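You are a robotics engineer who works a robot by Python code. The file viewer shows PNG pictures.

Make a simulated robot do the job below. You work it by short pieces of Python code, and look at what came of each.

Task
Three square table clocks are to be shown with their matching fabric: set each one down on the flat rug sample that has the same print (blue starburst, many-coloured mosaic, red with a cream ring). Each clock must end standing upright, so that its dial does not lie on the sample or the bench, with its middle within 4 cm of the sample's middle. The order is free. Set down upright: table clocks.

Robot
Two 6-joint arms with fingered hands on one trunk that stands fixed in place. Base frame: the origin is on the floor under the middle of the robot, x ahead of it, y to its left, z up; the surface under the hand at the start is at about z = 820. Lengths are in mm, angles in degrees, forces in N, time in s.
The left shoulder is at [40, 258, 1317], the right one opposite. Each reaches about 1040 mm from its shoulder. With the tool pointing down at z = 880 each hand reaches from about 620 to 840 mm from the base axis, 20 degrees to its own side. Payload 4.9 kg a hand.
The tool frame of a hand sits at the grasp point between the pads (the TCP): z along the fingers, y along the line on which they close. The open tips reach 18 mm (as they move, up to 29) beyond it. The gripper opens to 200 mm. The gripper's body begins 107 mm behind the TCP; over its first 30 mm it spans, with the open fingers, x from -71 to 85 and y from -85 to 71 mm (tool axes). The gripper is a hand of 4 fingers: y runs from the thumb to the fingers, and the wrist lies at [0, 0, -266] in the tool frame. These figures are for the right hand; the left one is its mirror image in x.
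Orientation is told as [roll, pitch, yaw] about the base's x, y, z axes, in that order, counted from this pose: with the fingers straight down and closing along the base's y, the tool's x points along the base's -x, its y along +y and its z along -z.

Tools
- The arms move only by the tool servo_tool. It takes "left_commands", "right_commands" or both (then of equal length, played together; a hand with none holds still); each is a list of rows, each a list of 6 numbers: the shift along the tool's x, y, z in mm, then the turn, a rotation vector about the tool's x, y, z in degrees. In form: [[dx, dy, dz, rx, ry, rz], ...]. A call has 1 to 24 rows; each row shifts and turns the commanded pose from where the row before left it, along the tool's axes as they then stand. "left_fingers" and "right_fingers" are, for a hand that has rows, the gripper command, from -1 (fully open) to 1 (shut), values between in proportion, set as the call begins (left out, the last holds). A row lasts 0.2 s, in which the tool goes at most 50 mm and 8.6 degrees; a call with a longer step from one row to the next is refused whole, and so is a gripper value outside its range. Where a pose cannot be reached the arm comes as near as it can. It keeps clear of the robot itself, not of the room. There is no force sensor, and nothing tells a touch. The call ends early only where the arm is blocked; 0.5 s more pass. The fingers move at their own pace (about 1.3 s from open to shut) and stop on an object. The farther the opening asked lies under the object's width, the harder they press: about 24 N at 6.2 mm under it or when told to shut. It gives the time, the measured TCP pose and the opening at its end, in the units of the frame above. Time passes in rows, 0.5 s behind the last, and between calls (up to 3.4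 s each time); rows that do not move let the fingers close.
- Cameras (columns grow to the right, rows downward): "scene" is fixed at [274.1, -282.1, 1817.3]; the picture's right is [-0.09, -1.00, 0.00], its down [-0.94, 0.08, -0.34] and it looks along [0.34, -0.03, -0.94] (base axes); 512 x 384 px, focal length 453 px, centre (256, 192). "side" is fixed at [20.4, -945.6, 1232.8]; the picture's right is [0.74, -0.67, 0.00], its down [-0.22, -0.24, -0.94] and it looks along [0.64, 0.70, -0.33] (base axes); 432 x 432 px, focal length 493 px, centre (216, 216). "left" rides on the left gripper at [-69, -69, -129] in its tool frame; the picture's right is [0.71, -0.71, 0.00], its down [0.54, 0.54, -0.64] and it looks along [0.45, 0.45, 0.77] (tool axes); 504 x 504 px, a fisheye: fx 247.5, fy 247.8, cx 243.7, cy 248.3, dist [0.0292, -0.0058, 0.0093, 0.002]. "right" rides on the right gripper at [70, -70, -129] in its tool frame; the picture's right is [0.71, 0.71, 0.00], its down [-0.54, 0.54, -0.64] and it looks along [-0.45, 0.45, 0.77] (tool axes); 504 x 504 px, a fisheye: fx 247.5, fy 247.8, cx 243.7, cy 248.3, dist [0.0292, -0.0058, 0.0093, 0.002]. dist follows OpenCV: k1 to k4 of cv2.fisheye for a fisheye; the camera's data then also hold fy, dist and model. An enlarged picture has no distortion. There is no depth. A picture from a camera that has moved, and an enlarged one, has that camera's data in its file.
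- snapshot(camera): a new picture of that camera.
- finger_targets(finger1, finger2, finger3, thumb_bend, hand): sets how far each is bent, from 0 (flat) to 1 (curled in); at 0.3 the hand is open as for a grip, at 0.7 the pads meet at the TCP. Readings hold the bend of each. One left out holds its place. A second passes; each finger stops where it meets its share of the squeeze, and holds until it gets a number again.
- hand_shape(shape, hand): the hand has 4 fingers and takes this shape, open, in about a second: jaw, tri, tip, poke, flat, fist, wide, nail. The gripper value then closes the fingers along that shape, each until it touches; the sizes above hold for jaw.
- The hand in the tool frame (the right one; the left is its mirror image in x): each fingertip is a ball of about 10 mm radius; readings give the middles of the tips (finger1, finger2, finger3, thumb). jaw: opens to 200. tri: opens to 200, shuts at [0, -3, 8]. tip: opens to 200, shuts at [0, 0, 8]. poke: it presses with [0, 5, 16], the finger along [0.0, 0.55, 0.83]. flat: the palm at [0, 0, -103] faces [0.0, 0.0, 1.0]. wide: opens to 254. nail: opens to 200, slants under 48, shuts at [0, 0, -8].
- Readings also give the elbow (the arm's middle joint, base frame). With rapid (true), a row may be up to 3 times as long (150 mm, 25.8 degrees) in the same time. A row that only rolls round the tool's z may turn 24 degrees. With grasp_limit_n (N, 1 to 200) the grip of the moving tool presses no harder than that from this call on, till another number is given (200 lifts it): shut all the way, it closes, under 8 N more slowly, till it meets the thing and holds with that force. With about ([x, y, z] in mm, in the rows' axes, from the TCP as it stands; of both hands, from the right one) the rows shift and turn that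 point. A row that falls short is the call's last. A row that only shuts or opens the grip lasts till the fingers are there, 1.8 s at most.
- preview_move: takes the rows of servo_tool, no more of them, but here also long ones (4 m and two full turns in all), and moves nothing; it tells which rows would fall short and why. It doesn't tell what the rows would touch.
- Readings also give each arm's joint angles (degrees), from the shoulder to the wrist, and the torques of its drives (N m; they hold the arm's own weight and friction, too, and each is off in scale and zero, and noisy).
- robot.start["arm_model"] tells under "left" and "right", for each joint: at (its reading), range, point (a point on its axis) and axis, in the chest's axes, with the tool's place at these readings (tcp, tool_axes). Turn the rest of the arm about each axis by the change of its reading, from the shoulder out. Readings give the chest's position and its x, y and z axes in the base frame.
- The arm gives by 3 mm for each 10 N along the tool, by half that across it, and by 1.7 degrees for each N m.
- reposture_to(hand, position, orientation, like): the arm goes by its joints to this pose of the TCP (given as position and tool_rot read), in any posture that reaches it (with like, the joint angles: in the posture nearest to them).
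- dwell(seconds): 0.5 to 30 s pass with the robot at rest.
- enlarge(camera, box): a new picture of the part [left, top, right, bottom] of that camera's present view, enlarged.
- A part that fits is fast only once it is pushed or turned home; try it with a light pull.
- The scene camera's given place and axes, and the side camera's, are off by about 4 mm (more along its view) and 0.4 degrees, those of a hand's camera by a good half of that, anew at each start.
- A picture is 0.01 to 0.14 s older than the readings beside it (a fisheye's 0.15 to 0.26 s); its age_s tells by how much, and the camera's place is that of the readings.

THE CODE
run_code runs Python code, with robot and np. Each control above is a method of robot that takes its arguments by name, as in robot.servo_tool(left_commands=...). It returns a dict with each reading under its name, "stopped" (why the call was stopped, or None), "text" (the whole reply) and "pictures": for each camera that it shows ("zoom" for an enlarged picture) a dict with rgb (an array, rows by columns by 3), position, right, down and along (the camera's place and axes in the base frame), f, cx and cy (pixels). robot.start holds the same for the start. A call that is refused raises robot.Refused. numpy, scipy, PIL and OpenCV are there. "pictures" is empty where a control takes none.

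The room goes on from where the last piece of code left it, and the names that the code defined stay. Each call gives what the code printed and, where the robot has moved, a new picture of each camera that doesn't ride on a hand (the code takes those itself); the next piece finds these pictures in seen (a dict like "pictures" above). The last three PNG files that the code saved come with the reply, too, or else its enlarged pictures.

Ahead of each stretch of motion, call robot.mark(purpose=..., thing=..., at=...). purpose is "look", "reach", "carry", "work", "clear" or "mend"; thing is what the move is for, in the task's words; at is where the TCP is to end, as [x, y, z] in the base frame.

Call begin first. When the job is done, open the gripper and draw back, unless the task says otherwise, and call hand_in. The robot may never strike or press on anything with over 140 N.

Request:
begin()

```text
The code runs in /workdir/runs/start0.
t: 0.0
left_position: [737.2, -20.0, 1078.4]
left_tool_rot: [0.0, 0.0, -28.4]
left_finger_gap: 199.6
left_shape: jaw
left_bend: [0.3, 0.3, 0.3, 0.3]
left_fingertips: [[-109.6, 0.4, 8.0], [0.4, 110.2, 8.4], [110.2, -0.7, 8.1], [0.5, -109.8, 7.9]]
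left_joint angles: [71.2, -23.1, 0.0, 37.7, 48.1, -142.5, 136.7]
left_joint torques: [32.81, -3.73, -0.52, 11.84, 0.03, 0.14, 0.28]
left_elbow: [374.4, 113.2, 1238.5]
right_position: [485.3, -554.1, 1107.6]
right_tool_rot: [0.0, 0.0, -28.4]
right_finger_gap: 199.9
right_shape: jaw
right_bend: [0.3, 0.3, 0.3, 0.3]
right_fingertips: [[109.5, 0.2, 8.8], [-0.3, 109.1, 8.1], [-108.2, 0.9, 8.2], [-0.9, -109.7, 8.0]]
right_joint angles: [-10.4, 114.6, 0.0, 101.6, -94.1, 89.3, 103.0]
right_joint torques: [15.02, 21.36, -1.6, -5.26, -0.3, -0.04, -0.06]
right_elbow: [102.6, -597.3, 1463.4]
chest position: [-0.3, -1.0, 1316.8]
chest axes: [[1.0, 0.0, 0.0], [0.0, 1.0, 0.0], [0.0, 0.0, 1.0]]
at 0 s; pictures: scene, side
```

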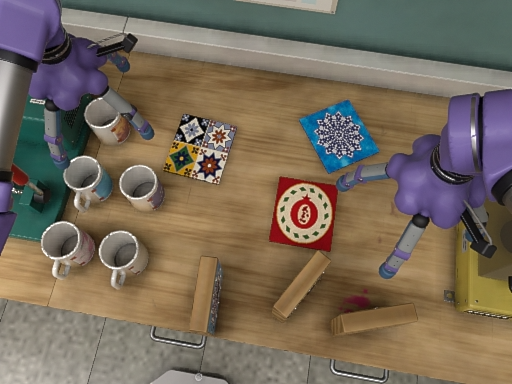

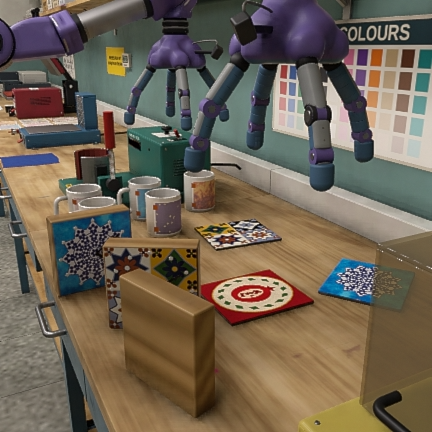

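```python
import numpy as np, json
from PIL import Image
print(robot.start.keys())
print(robot.start['text'])
print(json.dumps(robot.start['arm_model'], default=lambda o: np.round(o,2).tolist()))
for k,v in robot.start['pictures'].items():
    print(k,{a:b for a,b in v.items() if a!='rgb'})
z1=robot.enlarge(camera='scene',box=[170,230,430,360])
z2=robot.enlarge(camera='side',box=[30,180,250,430])
z3=robot.enlarge(camera='scene',box=[150,85,400,265])
for i,z in enumerate([z1,z2,z3]):
    p=z['pictures']['zoom']; print(p['rgb'].shape,{a:b for a,b in p.items() if a!='rgb'})
```

```text
dict_keys(['stopped', 'text', 't', 'left_position', 'left_tool_rot', 'left_finger_gap', 'left_shape', 'left_bend', 'left_fingertips', 'left_joint angles', 'left_joint torques', 'left_elbow', 'right_position', 'right_tool_rot', 'right_finger_gap', 'right_shape', 'right_bend', 'right_fingertips', 'right_joint angles', 'right_joint torques', 'right_elbow', 'chest position', 'chest axes', 'pictures', 'arm_model'])
t: 0.0
left_position: [737.2, -20.0, 1078.4]
left_tool_rot: [0.0, 0.0, -28.4]
left_finger_gap: 199.6
left_shape: jaw
left_bend: [0.3, 0.3, 0.3, 0.3]
left_fingertips: [[-109.6, 0.4, 8.0], [0.4, 110.2, 8.4], [110.2, -0.7, 8.1], [0.5, -109.8, 7.9]]
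left_joint angles: [71.2, -23.1, 0.0, 37.7, 48.1, -142.5, 136.7]
left_joint torques: [32.81, -3.73, -0.52, 11.84, 0.03, 0.14, 0.28]
left_elbow: [374.4, 113.2, 1238.5]
right_position: [485.3, -554.1, 1107.6]
right_tool_rot: [0.0, 0.0, -28.4]
right_finger_gap: 199.9
right_shape: jaw
right_bend: [0.3, 0.3, 0.3, 0.3]
right_fingertips: [[109.5, 0.2, 8.8], [-0.3, 109.1, 8.1], [-108.2, 0.9, 8.2], [-0.9, -109.7, 8.0]]
right_joint angles: [-10.4, 114.6, 0.0, 101.6, -94.1, 89.3, 103.0]
right_joint torques: [15.02, 21.36, -1.6, -5.26, -0.3, -0.04, -0.06]
right_elbow: [102.6, -597.3, 1463.4]
chest position: [-0.3, -1.0, 1316.8]
chest axes: [[1.0, 0.0, 0.0], [0.0, 1.0, 0.0], [0.0, 0.0, 1.0]]
{"left": {"at": [71.17, -23.1, 0.0, 37.75, 48.06, -142.47, 136.73], "range": [[-66.0, 170.0], [-23.0, 147.0], [0.0, 0.0], [2.0, 144.0], [-164.0, 164.0], [-164.0, 164.0], [-172.0, 172.0]], "point": [[40.0, 181.6, 0.0], [40.0, 258.1, 0.0], [137.5, 214.2, -33.2], [375.5, 111.7, -79.8], [497.3, 64.3, -66.4], [737.0, -19.6, 26.8], [737.1, -19.6, -28.2]], "axis": [[0.0, -1.0, 0.0], [0.3229, 0.0, 0.9464], [0.0, 0.0, 0.0], [-0.3713, -0.9198, 0.1267], [-0.886, 0.3102, -0.3445], [-0.8369, -0.2225, 0.5001], [-0.0001, 0.0, 1.0]], "slides": [false, false, false, false, false, false, false], "tcp": [737.1, -19.6, -238.9], "tool_axes": [[-0.8798, 0.4753, -0.0001], [0.4753, 0.8798, 0.0], [0.0001, 0.0, -1.0]]}, "right": {"at": [-10.41, 114.64, 0.0, 101.57, -94.06, 89.31, 102.96], "range": [[-66.0, 170.0], [-23.0, 147.0], [0.0, 0.0], [2.0, 144.0], [-164.0, 164.0], [-164.0, 164.0], [-172.0, 172.0]], "point": [[40.0, -181.7, 0.0], [40.0, -258.1, 0.0], [48.4, -359.9, 45.9], [100.3, -597.3, 147.1], [230.0, -603.3, 126.1], [486.6, -554.0, 55.9], [486.6, -554.0, 0.9]], "axis": [[0.0, -1.0, 0.0], [-0.9835, 0.0, 0.1806],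 [0.0, 0.0, 0.0], [0.1642, 0.4169, 0.894], [0.9485, 0.1823, -0.2592], [0.2302, 0.8348, -0.5001], [0.0, 0.0001, -1.0]], "slides": [false, false, false, false, false, false, false], "tcp": [486.6, -553.9, -209.8], "tool_axes": [[-0.8798, 0.4753, 0.0], [0.4753, 0.8798, 0.0001], [0.0, 0.0001, -1.0]]}}
scene {'position': array([ 274.1, -282.1, 1817.3]), 'right': array([-0.086 , -0.9963,  0.    ]), 'down': array([-0.9377,  0.0809, -0.3379]), 'along': array([ 0.3366, -0.0291, -0.9412]), 'f': 453.3, 'cx': 256.0, 'cy': 192.0, 'age_s': 0.128}
right {'position': array([ 390.5, -581.9, 1235.3]), 'right': array([-2.863e-01,  9.581e-01, -3.000e-04]), 'down': array([0.7344, 0.2196, 0.6423]), 'along': array([ 0.6154,  0.1836, -0.7665]), 'f': 247.5, 'cx': 243.7, 'cy': 248.3, 'fy': 247.8, 'dist': array([ 0.0292, -0.0058,  0.0093,  0.002 ]), 'model': 'fisheye', 'age_s': 0.167}
left {'position': array([ 766.8, -113.5, 1206.8]), 'right': array([-9.583e-01, -2.857e-01, -5.000e-04]), 'down': array([-0.2193,  0.7341,  0.6427]), 'along': array([-0.1833,  0.6159, -0.7662]), 'f': 247.5, 'cx': 243.7, 'cy': 248.3, 'fy': 247.8, 'dist': array([ 0.0292, -0.0058,  0.0093,  0.002 ]), 'model': 'fisheye', 'age_s': 0.198}
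side {'position': array([  20.4, -945.6, 1232.8]), 'right': array([ 0.7405, -0.6721,  0.    ]), 'down': array([-0.2198, -0.2422, -0.945 ]), 'along': array([ 0.6351,  0.6998, -0.327 ]), 'f': 493.4, 'cx': 216.0, 'cy': 216.0, 'age_s': 0.12}
(384, 512, 3) {'position': array([ 274.1, -282.1, 1817.3]), 'right': array([-0.086 , -0.9963,  0.    ]), 'down': array([-0.9377,  0.0809, -0.3379]), 'along': array([ 0.3366, -0.0291, -0.9412]), 'f': 892.6, 'cx': 169.4, 'cy': 5.9, 'age_s': 0.128}
(432, 432, 3) {'position': array([  20.4, -945.6, 1232.8]), 'right': array([ 0.7405, -0.6721,  0.    ]), 'down': array([-0.2198, -0.2422, -0.945 ]), 'along': array([ 0.6351,  0.6998, -0.327 ]), 'f': 852.6, 'cx': 347.3, 'cy': 62.2, 'age_s': 0.12}
(384, 512, 3) {'position': array([ 274.1, -282.1, 1817.3]), 'right': array([-0.086 , -0.9963,  0.    ]), 'down': array([-0.9377,  0.0809, -0.3379]), 'along': array([ 0.3366, -0.0291, -0.9412]), 'f': 928.3, 'cx': 217.1, 'cy': 226.8, 'age_s': 0.128}
at 0 s; pictures: 002_zoom.png, 003_zoom.png, 004_zoom.png
```

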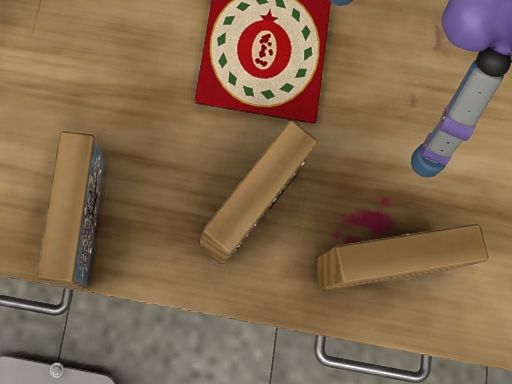

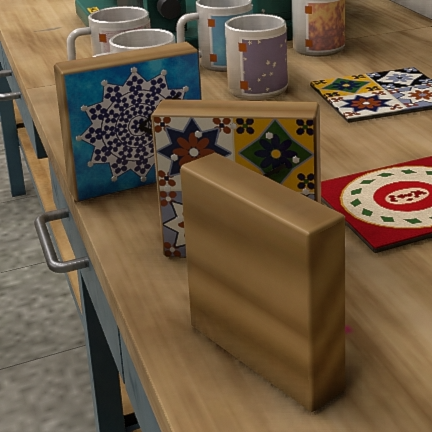

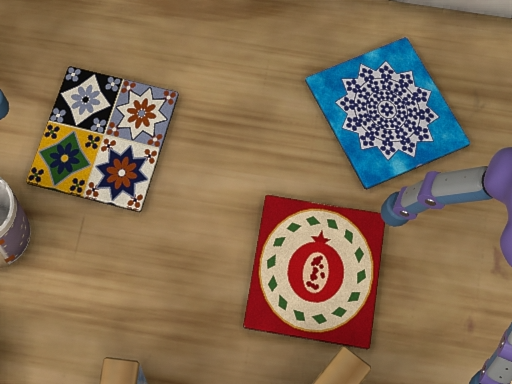

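```python
import cv2
def save(p,name,scale=1):
    im=Image.fromarray(p['rgb'])
    if scale!=1: im=im.resize((im.width*scale,im.height*scale),Image.LANCZOS)
    im.save(name)
pr=robot.snapshot(camera='right')['pictures']['right']
pl=robot.snapshot(camera='left')['pictures']['left']
save(pr,'r.png',2);save(pl,'l.png',2)
save(robot.start['pictures']['scene'],'sc.png',2)
```

```text
at 0 s; pictures: r.png, l.png, sc.png
```

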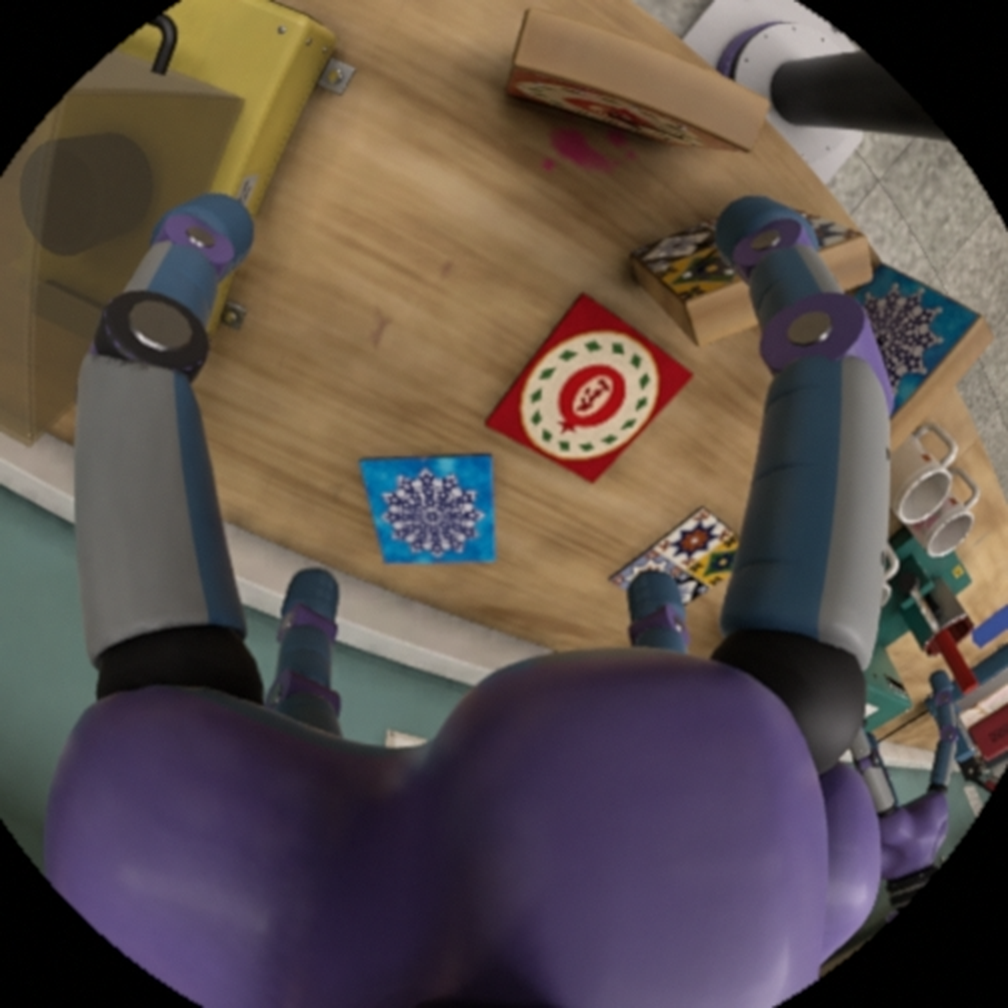

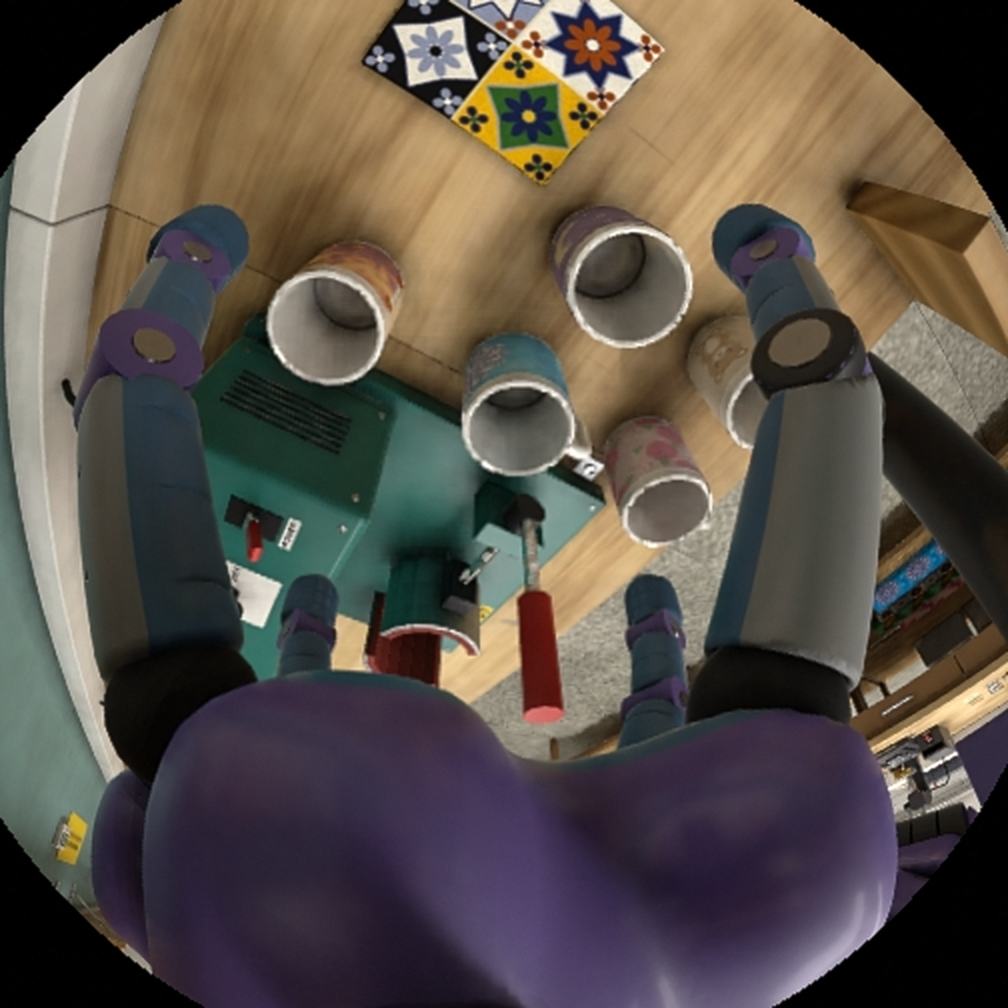

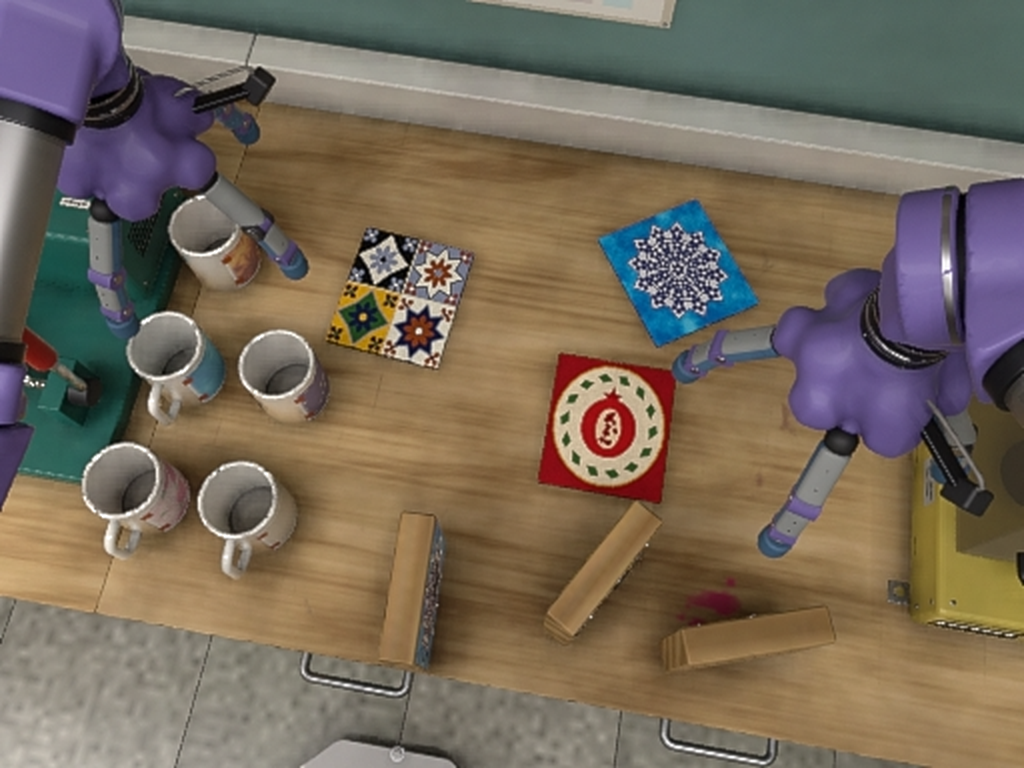

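```python
Z={}
for n,box in dict(blue=[155,245,275,345],mos=[245,240,365,330],red=[315,275,435,365]).items():
    Z['sc_'+n]=robot.enlarge(camera='scene',box=box)['pictures']['zoom']
    save(Z['sc_'+n],f'sc_{n}.png',2)
```

```text
at 0 s; pictures: sc_blue.png, sc_mos.png, sc_red.png
```

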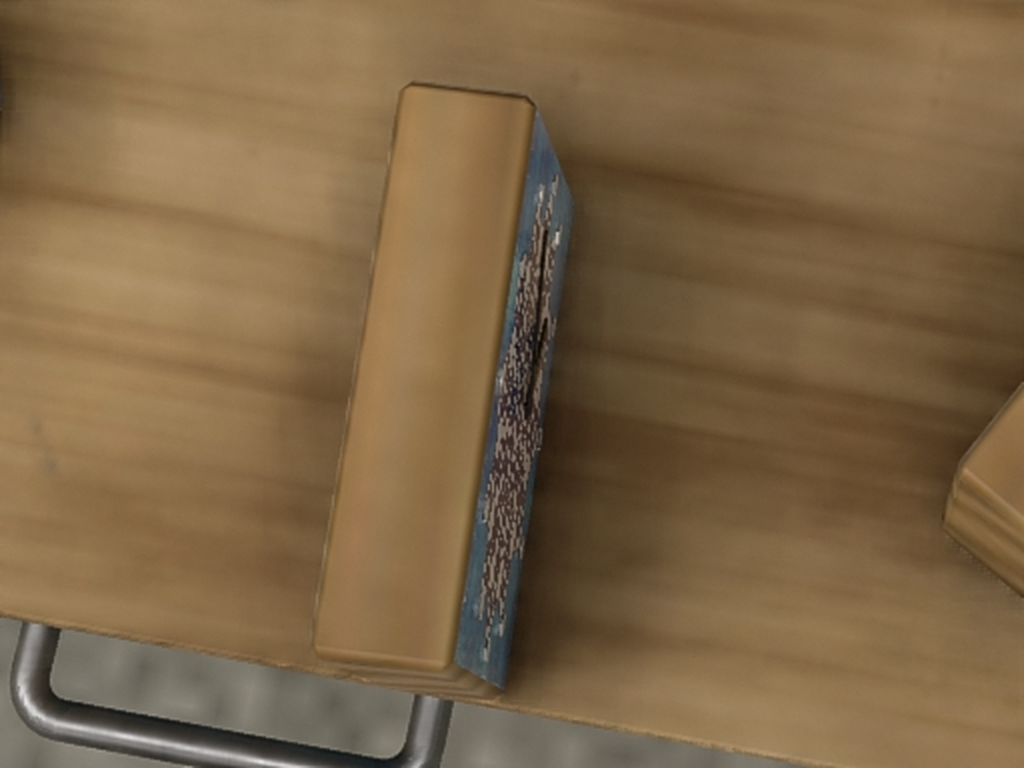

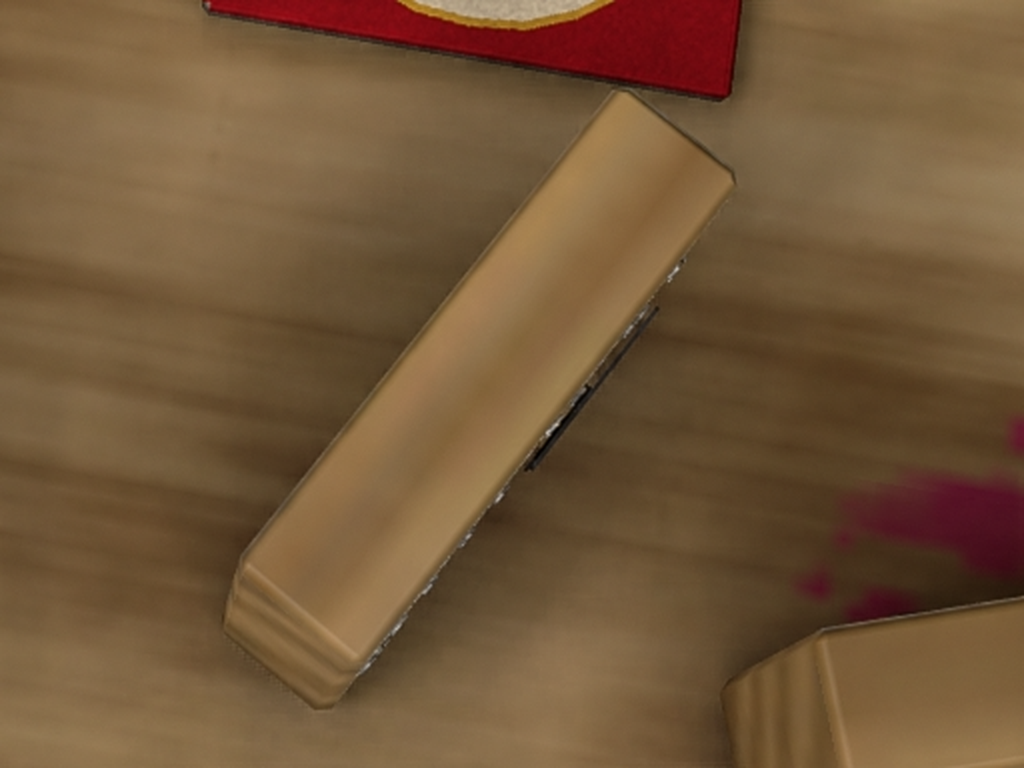

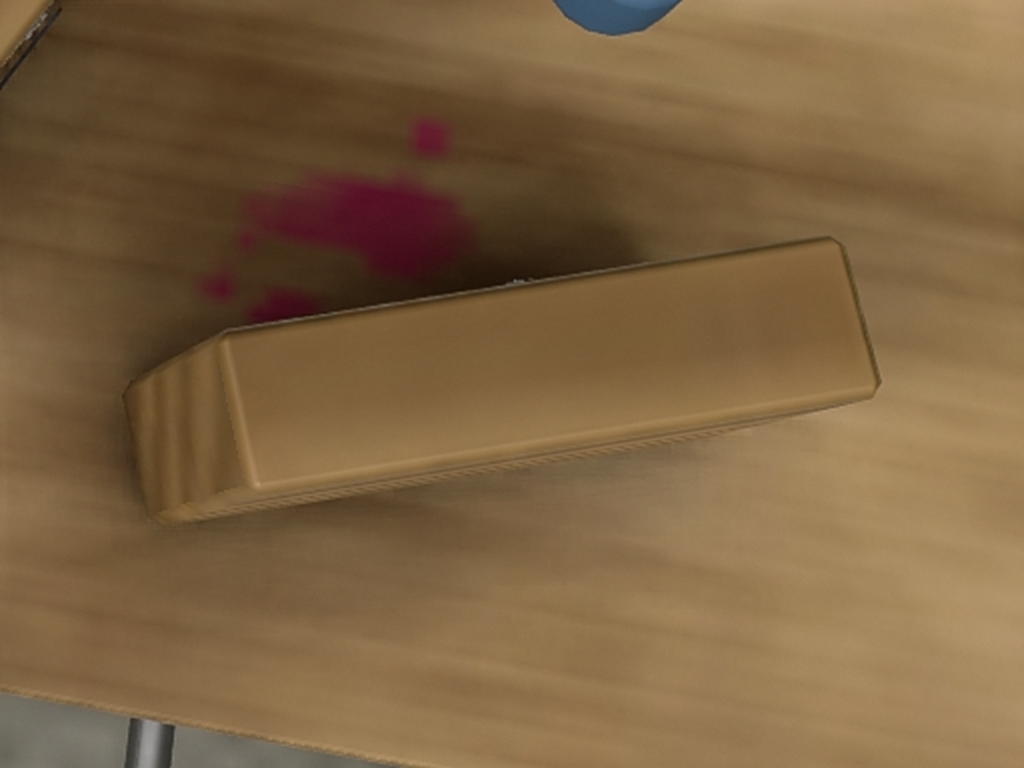

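```python
for n,box in dict(blue=[35,195,145,305],mos=[95,225,210,340],red=[95,260,255,420]).items():
    Z['si_'+n]=robot.enlarge(camera='side',box=box)['pictures']['zoom']
    save(Z['si_'+n],f'si_{n}.png',2)
```

```text
at 0 s; pictures: si_blue.png, si_mos.png, si_red.png
```

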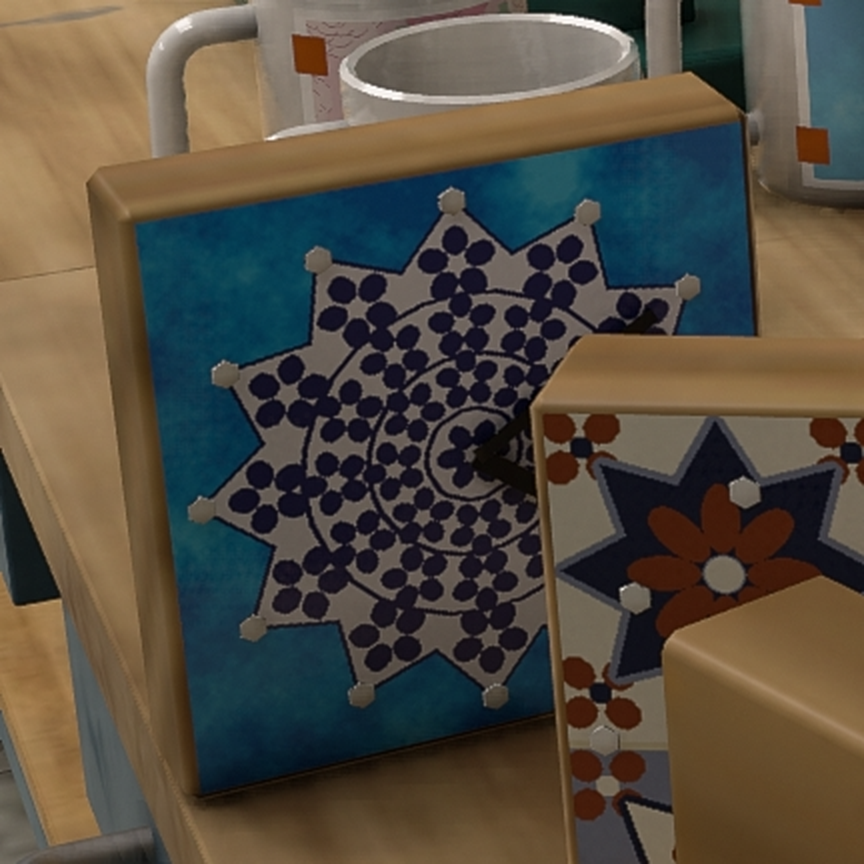

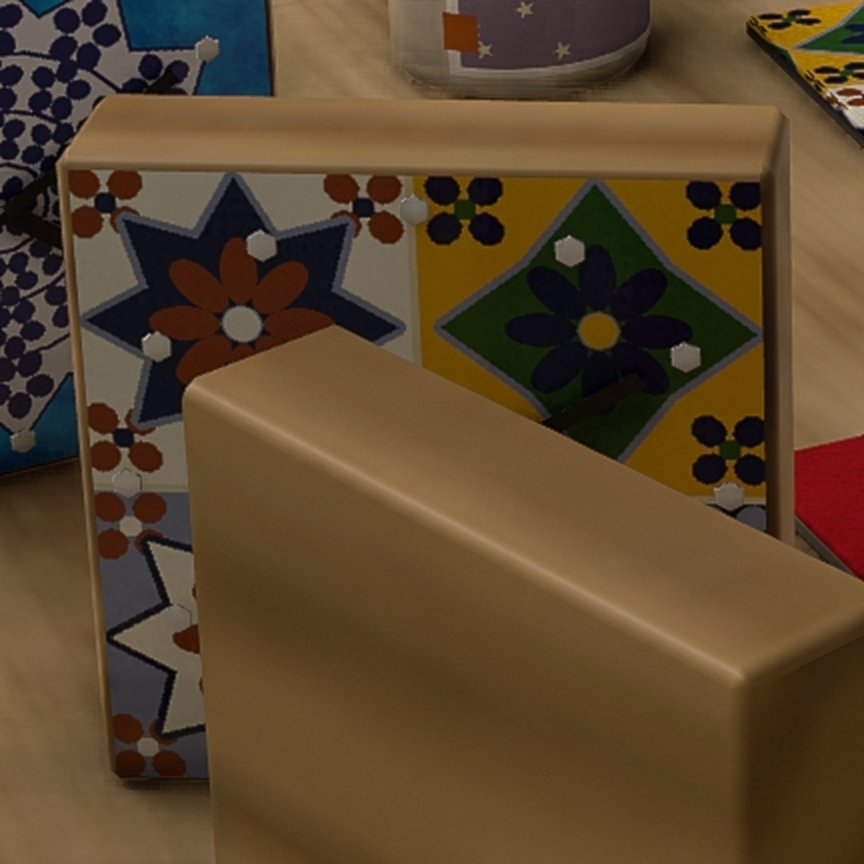

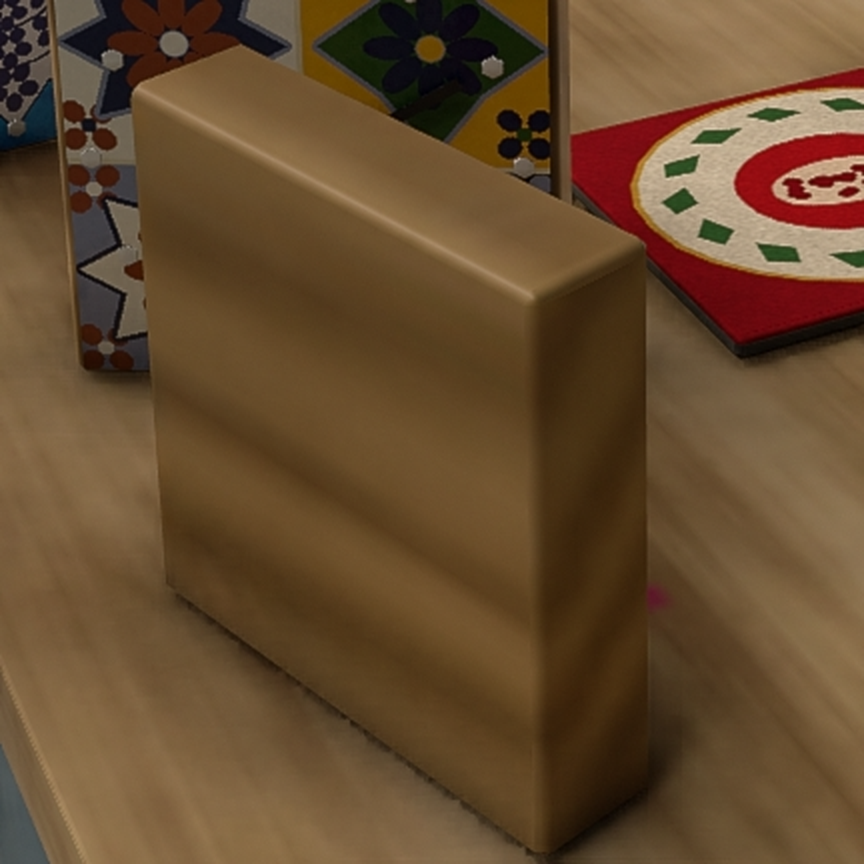

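```python
def ray(p,u,v,s=1):
    u=(u+0.5)/s-0.5 if False else u/s; v=v/s
    if p.get('model')=='fisheye':
        K=np.array([[p['f'],0,p['cx']],[0,p['fy'],p['cy']],[0,0,1]])
        xy=cv2.fisheye.undistortPoints(np.array([[[u,v]]],float),K,np.array(p['dist'],float))[0,0]
    else: xy=[(u-p['cx'])/p['f'],(v-p['cy'])/p['f']]
    d=xy[0]*p['right']+xy[1]*p['down']+p['along']
    return np.array(p['position'],float),d/np.linalg.norm(d)
def onz(p,u,v,z,s=1):
    o,d=ray(p,u,v,s); return o+d*(z-o[2])/d[2]
def tri(*rays):
    A=np.zeros((3,3));b=np.zeros(3)
    for o,d in rays:
        M=np.eye(3)-np.outer(d,d);A+=M;b+=M@o
    x=np.linalg.solve(A,b)
    return x,[np.linalg.norm(np.cross(x-o,d)) for o,d in rays]
def proj(p,X):
    X=np.atleast_2d(X)-p['position']
    c=np.stack([X@p['right'],X@p['down'],X@p['along']],1)
    if p.get('model')=='fisheye':
        r=np.hypot(c[:,0],c[:,1]);th=np.arctan2(r,c[:,2]);k=p['dist']
        td=th*(1+k[0]*th**2+k[1]*th**4+k[2]*th**6+k[3]*th**8)
        return np.stack([p['cx']+p['f']*td*c[:,0]/r,p['cy']+p['fy']*td*c[:,1]/r],1)
    return np.stack([p['cx']+p['f']*c[:,0]/c[:,2],p['cy']+p['f']*c[:,1]/c[:,2]],1)
np.set_printoptions(precision=1,suppress=True)
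pairs={
'red':[((222,330),(238,42)),((252,496),(130,90)),((882,396),(533,300)),((840,235),(648,240)),((155,530),(168,590))],
'mos':[((240,562),(100,93)),((358,675),(58,162)),((740,180),(772,170)),((622,84),(788,106)),((328,714),(110,785))],
'blue':[((312,660),(88,170)),((455,672),(130,218)),((538,98),(745,113)),((402,80),(692,70)),((503,692),(195,800))]}
for n,L in pairs.items():
    for a,b in L:
        print(n,*tri(ray(Z['sc_'+n],*a,2),ray(Z['si_'+n],*b,2)))
for n,box in dict(m=[150,105,250,190],r=[255,170,355,255],b=[285,92,395,178]).items():
    Z['scs_'+n]=robot.enlarge(camera='scene',box=box)['pictures']['zoom']
    save(Z['scs_'+n],f'scs_{n}.png',1)
```

```text
red [ 334.6 -445.5  959.7] [np.float64(3.845143739374275), np.float64(3.84514373937426)]
red [ 301.7 -447.5  958.3] [np.float64(5.254636554782756), np.float64(5.254636554782607)]
red [ 309.6 -584.8  959.5] [np.float64(4.73108026426668), np.float64(4.731080264266901)]
red [ 343.  -582.6  959.5] [np.float64(4.176913130063587), np.float64(4.176913130063551)]
red [ 300.4 -448.9  821.9] [np.float64(6.280264255838331), np.float64(6.280264255838202)]
mos [ 360.3 -323.1  959.3] [np.float64(4.898461156633169), np.float64(4.898461156633204)]
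mos [ 335.8 -346.6  958.3] [np.float64(6.106655268115407), np.float64(6.106655268115301)]
mos [ 433.8 -443.7  958.8] [np.float64(5.4071328901612805), np.float64(5.407132890161286)]
mos [ 457.7 -420.3  958.5] [np.float64(5.3827280342802215), np.float64(5.382728034280176)]
mos [ 335.8 -347.8  821.6] [np.float64(5.779019263602942), np.float64(5.779019263603056)]
blue [ 331.1 -167.1  959.1] [np.float64(6.615942452857816), np.float64(6.615942452857686)]
blue [ 325.3 -200.5  958.5] [np.float64(6.428802887188444), np.float64(6.4288028871884295)]
blue [ 459.2 -228.   958. ] [np.float64(5.391513855983909), np.float64(5.391513855983912)]
blue [ 466.5 -194.4  958.7] [np.float64(5.365306109143524), np.float64(5.365306109143495)]
blue [ 325.7 -199.7  822.2] [np.float64(5.892452920853652), np.float64(5.892452920853501)]
at 0 s; pictures: scs_m.png, scs_r.png, scs_b.png
```

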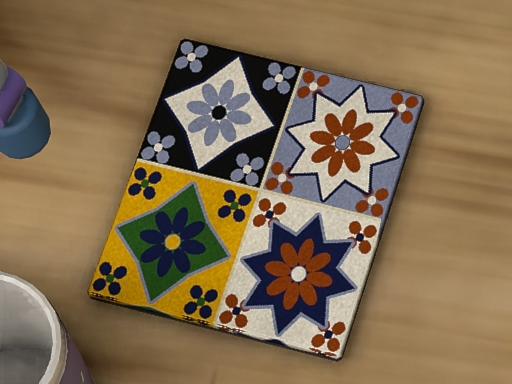

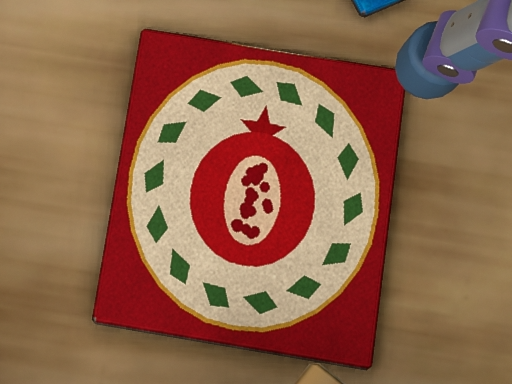

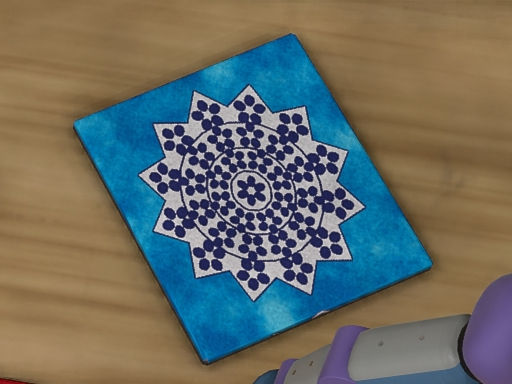

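```python
for n,box in dict(m=[185,190,290,280],r=[190,240,320,350],b=[310,230,430,330]).items():
    Z['sis_'+n]=robot.enlarge(camera='side',box=box)['pictures']['zoom']
    save(Z['sis_'+n],f'sis_{n}.png',2)
```

```text
at 0 s; pictures: sis_m.png, sis_r.png, sis_b.png
```

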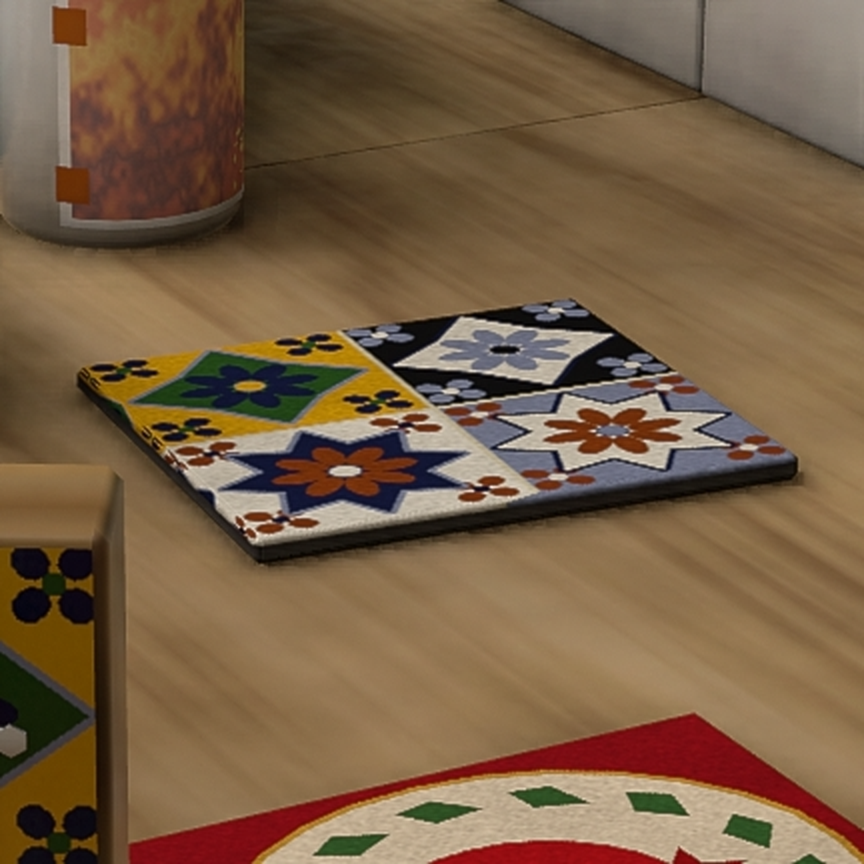

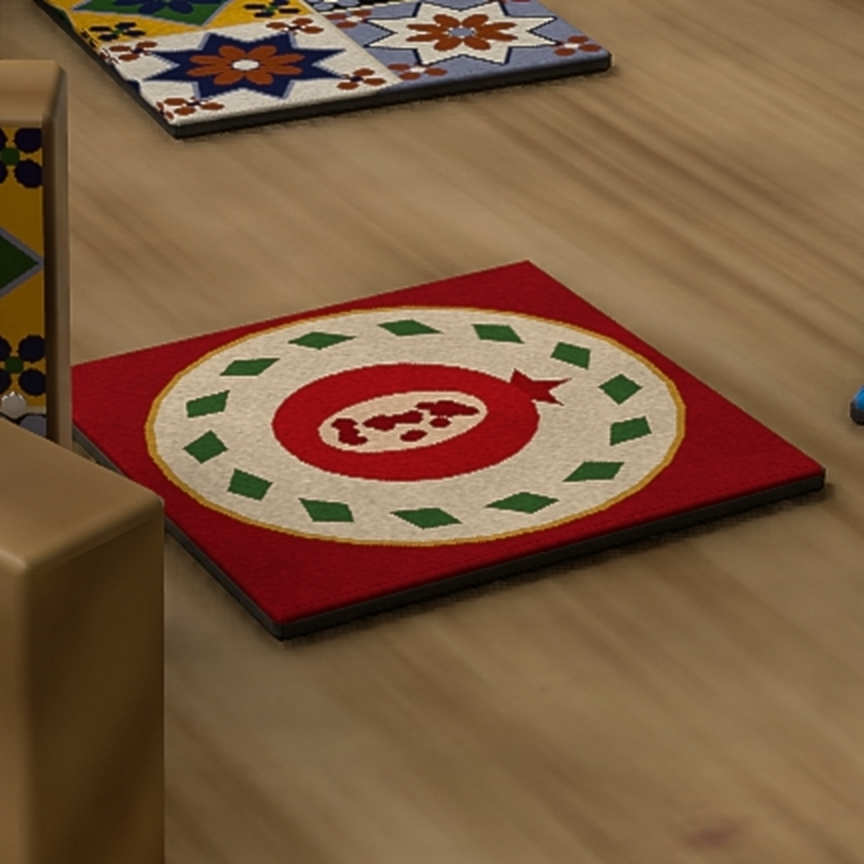

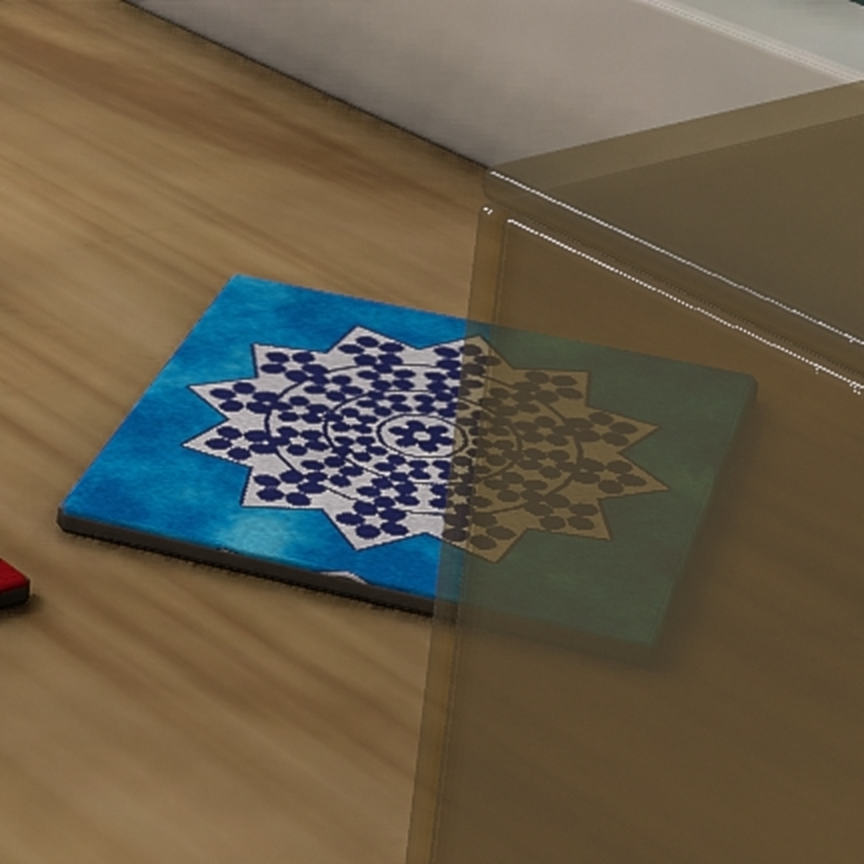

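```python
Z['r_red']=robot.enlarge(camera='right',box=[245,0,395,100])['pictures']['zoom']; save(Z['r_red'],'a.png',2)
Z['r_s']=robot.enlarge(camera='right',box=[170,130,370,300])['pictures']['zoom']; save(Z['r_s'],'b.png',2)
Z['l_m']=robot.enlarge(camera='left',box=[170,0,340,110])['pictures']['zoom']; save(Z['l_m'],'c.png',2)
for k in ['r_red','r_s','l_m']: print({a:b for a,b in Z[k].items() if a!='rgb'})
```

```text
{'position': array([ 390.5, -581.9, 1235.3]), 'right': array([-0.3,  1. , -0. ]), 'down': array([0.7, 0.2, 0.6]), 'along': array([ 0.6,  0.2, -0.8]), 'f': 467.2, 'cx': 0.8, 'cy': 818.2, 'age_s': 0.167}
{'position': array([ 390.5, -581.9, 1235.3]), 'right': array([-0.3,  1. , -0. ]), 'down': array([0.7, 0.2, 0.6]), 'along': array([ 0.6,  0.2, -0.8]), 'f': 540.8, 'cx': 178.2, 'cy': 341.8, 'age_s': 0.167}
{'position': array([ 766.8, -113.5, 1206.8]), 'right': array([-1. , -0.3, -0. ]), 'down': array([-0.2,  0.7,  0.6]), 'along': array([-0.2,  0.6, -0.8]), 'f': 474.5, 'cx': 214.7, 'cy': 770.7, 'age_s': 0.198}
at 0 s; pictures: a.png, b.png, c.png
```

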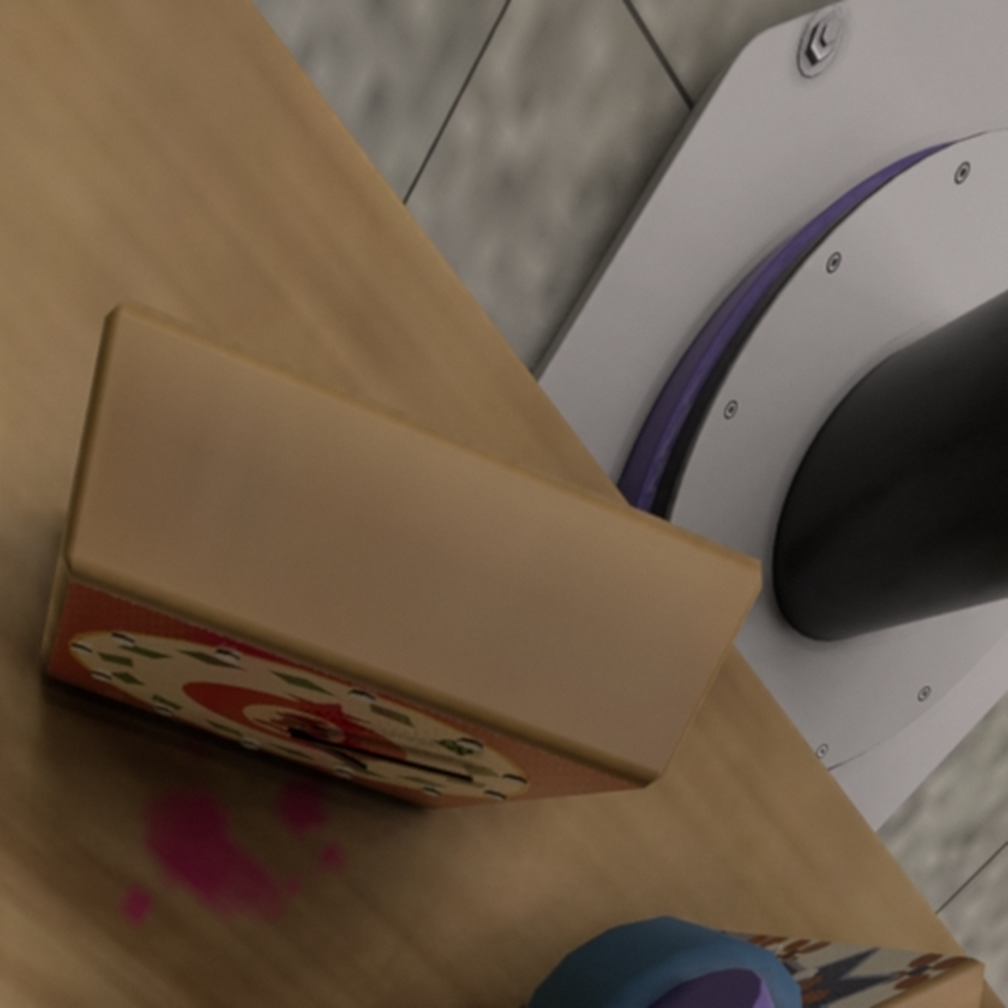

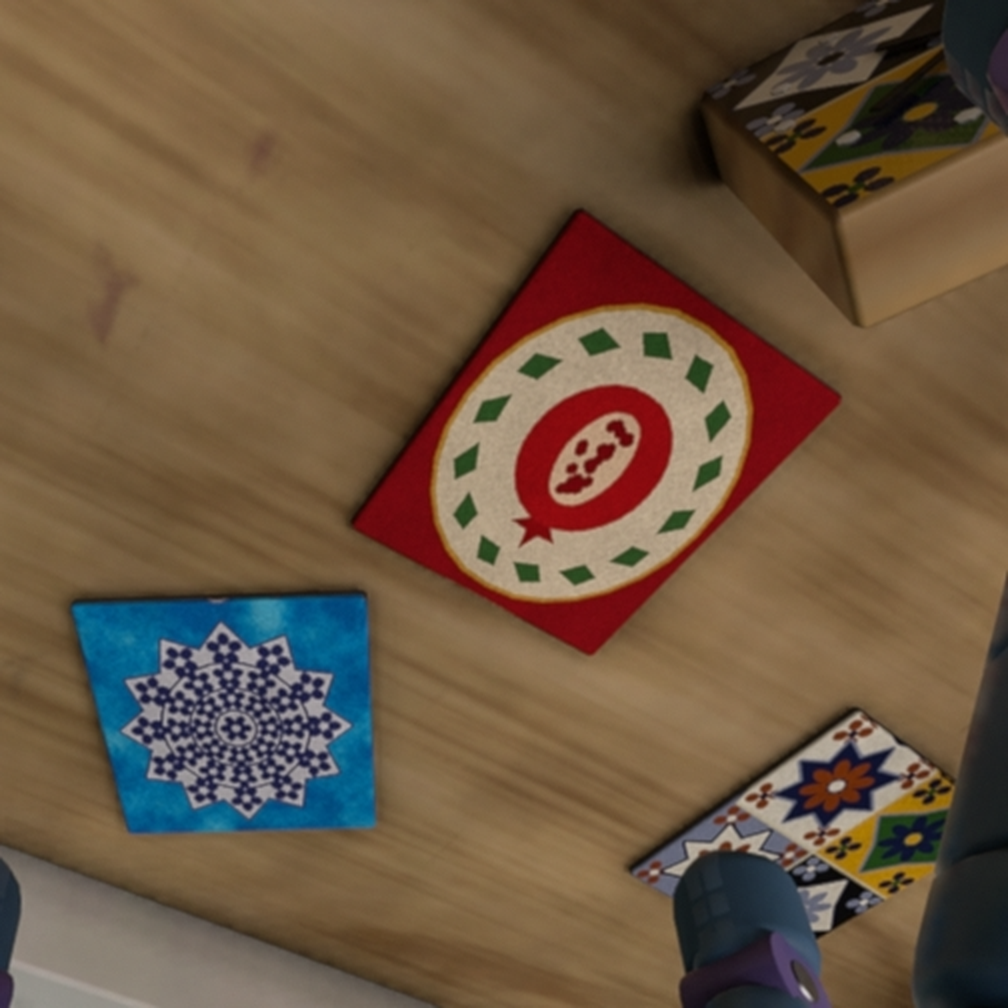

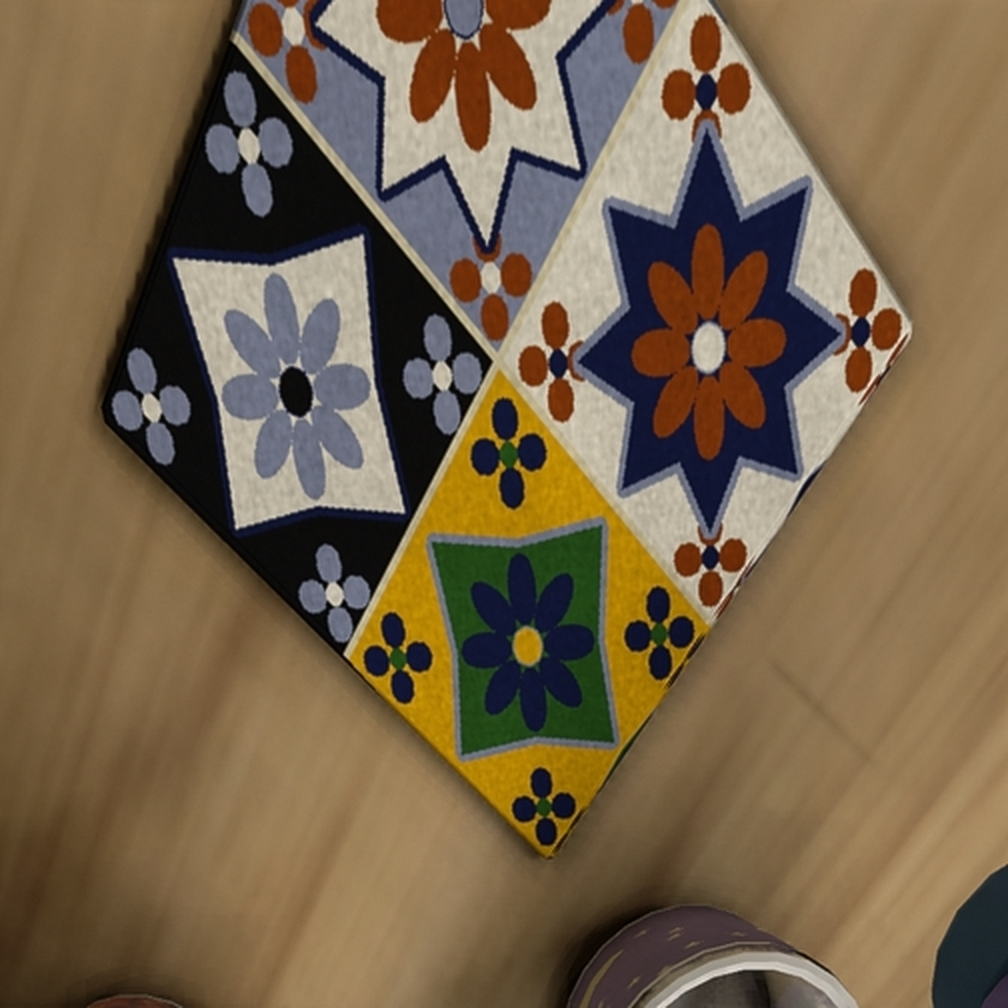

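```python
from scipy.spatial.transform import Rotation as Rot
R0=np.diag([-1.,1,-1])
def Rof(rpy): return Rot.from_euler('xyz',rpy,degrees=True).as_matrix()@R0
st=robot.start
print(Rof(st['right_tool_rot']).T.round(3).tolist())
def tips(st,h): return np.array(st[h+'_position'])+np.array(st[h+'_fingertips'])@Rof(st[h+'_tool_rot']).T
from PIL import ImageDraw
def overlay(p,pts,name,s=2,lines=None,r=3):
    im=Image.fromarray(p['rgb']).resize((p['rgb'].shape[1]*s,p['rgb'].shape[0]*s),Image.LANCZOS);d=ImageDraw.Draw(im)
    for u,v in proj(p,pts)*s: d.ellipse([u-r,v-r,u+r,v+r],outline=(0,255,0))
    for L in (lines or []):
        d.line([tuple(x) for x in proj(p,L)*s],fill=(0,255,0))
    im.save(name)
T=np.vstack([tips(st,'right'),tips(st,'left')]);print(T)
Z['sc_t']=robot.enlarge(camera='scene',box=[310,160,480,290])['pictures']['zoom']
Z['sc_tl']=robot.enlarge(camera='scene',box=[20,45,190,175])['pictures']['zoom']
Z['si_t']=robot.enlarge(camera='side',box=[115,0,385,220])['pictures']['zoom']
for k in ['sc_t','sc_tl','si_t']:
    overlay(Z[k],T,k+'.png'); print(k,proj(Z[k],T)*2)
```

```text
[[-0.88, 0.476, 0.0], [0.476, 0.88, 0.0], [0.0, 0.0, -1.0]]
[[ 389.1 -501.8 1098.8]
 [ 537.5 -458.3 1099.5]
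 [ 580.9 -604.8 1099.4]
 [ 433.9 -651.  1099.6]
 [ 833.8  -71.8 1070.4]
 [ 789.3   77.1 1070. ]
 [ 639.9   31.8 1070.3]
 [ 684.5 -116.3 1070.5]]
sc_t [[  466.8   624. ]
 [  222.9   124.1]
 [  693.1   -52.9]
 [  971.1   416.3]
 [-1088.7  -583.7]
 [-1552.4  -433.8]
 [-1437.2   -24.8]
 [ -951.1  -192.4]]
sc_tl [[2180.  1303.4]
 [1936.1  803.5]
 [2406.3  626.5]
 [2684.3 1095.7]
 [ 624.5   95.7]
 [ 160.8  245.6]
 [ 276.   654.6]
 [ 762.1  487. ]]
si_t [[255.5 525.2]
 [445.8 457.1]
 [783.4 494. ]
 [656.7 579.1]
 [343.3 374.5]
 [175.  361.1]
 [ 46.5 384.9]
 [225.1 401.8]]
at 0 s; pictures: sc_t.png, sc_tl.png, si_t.png
```

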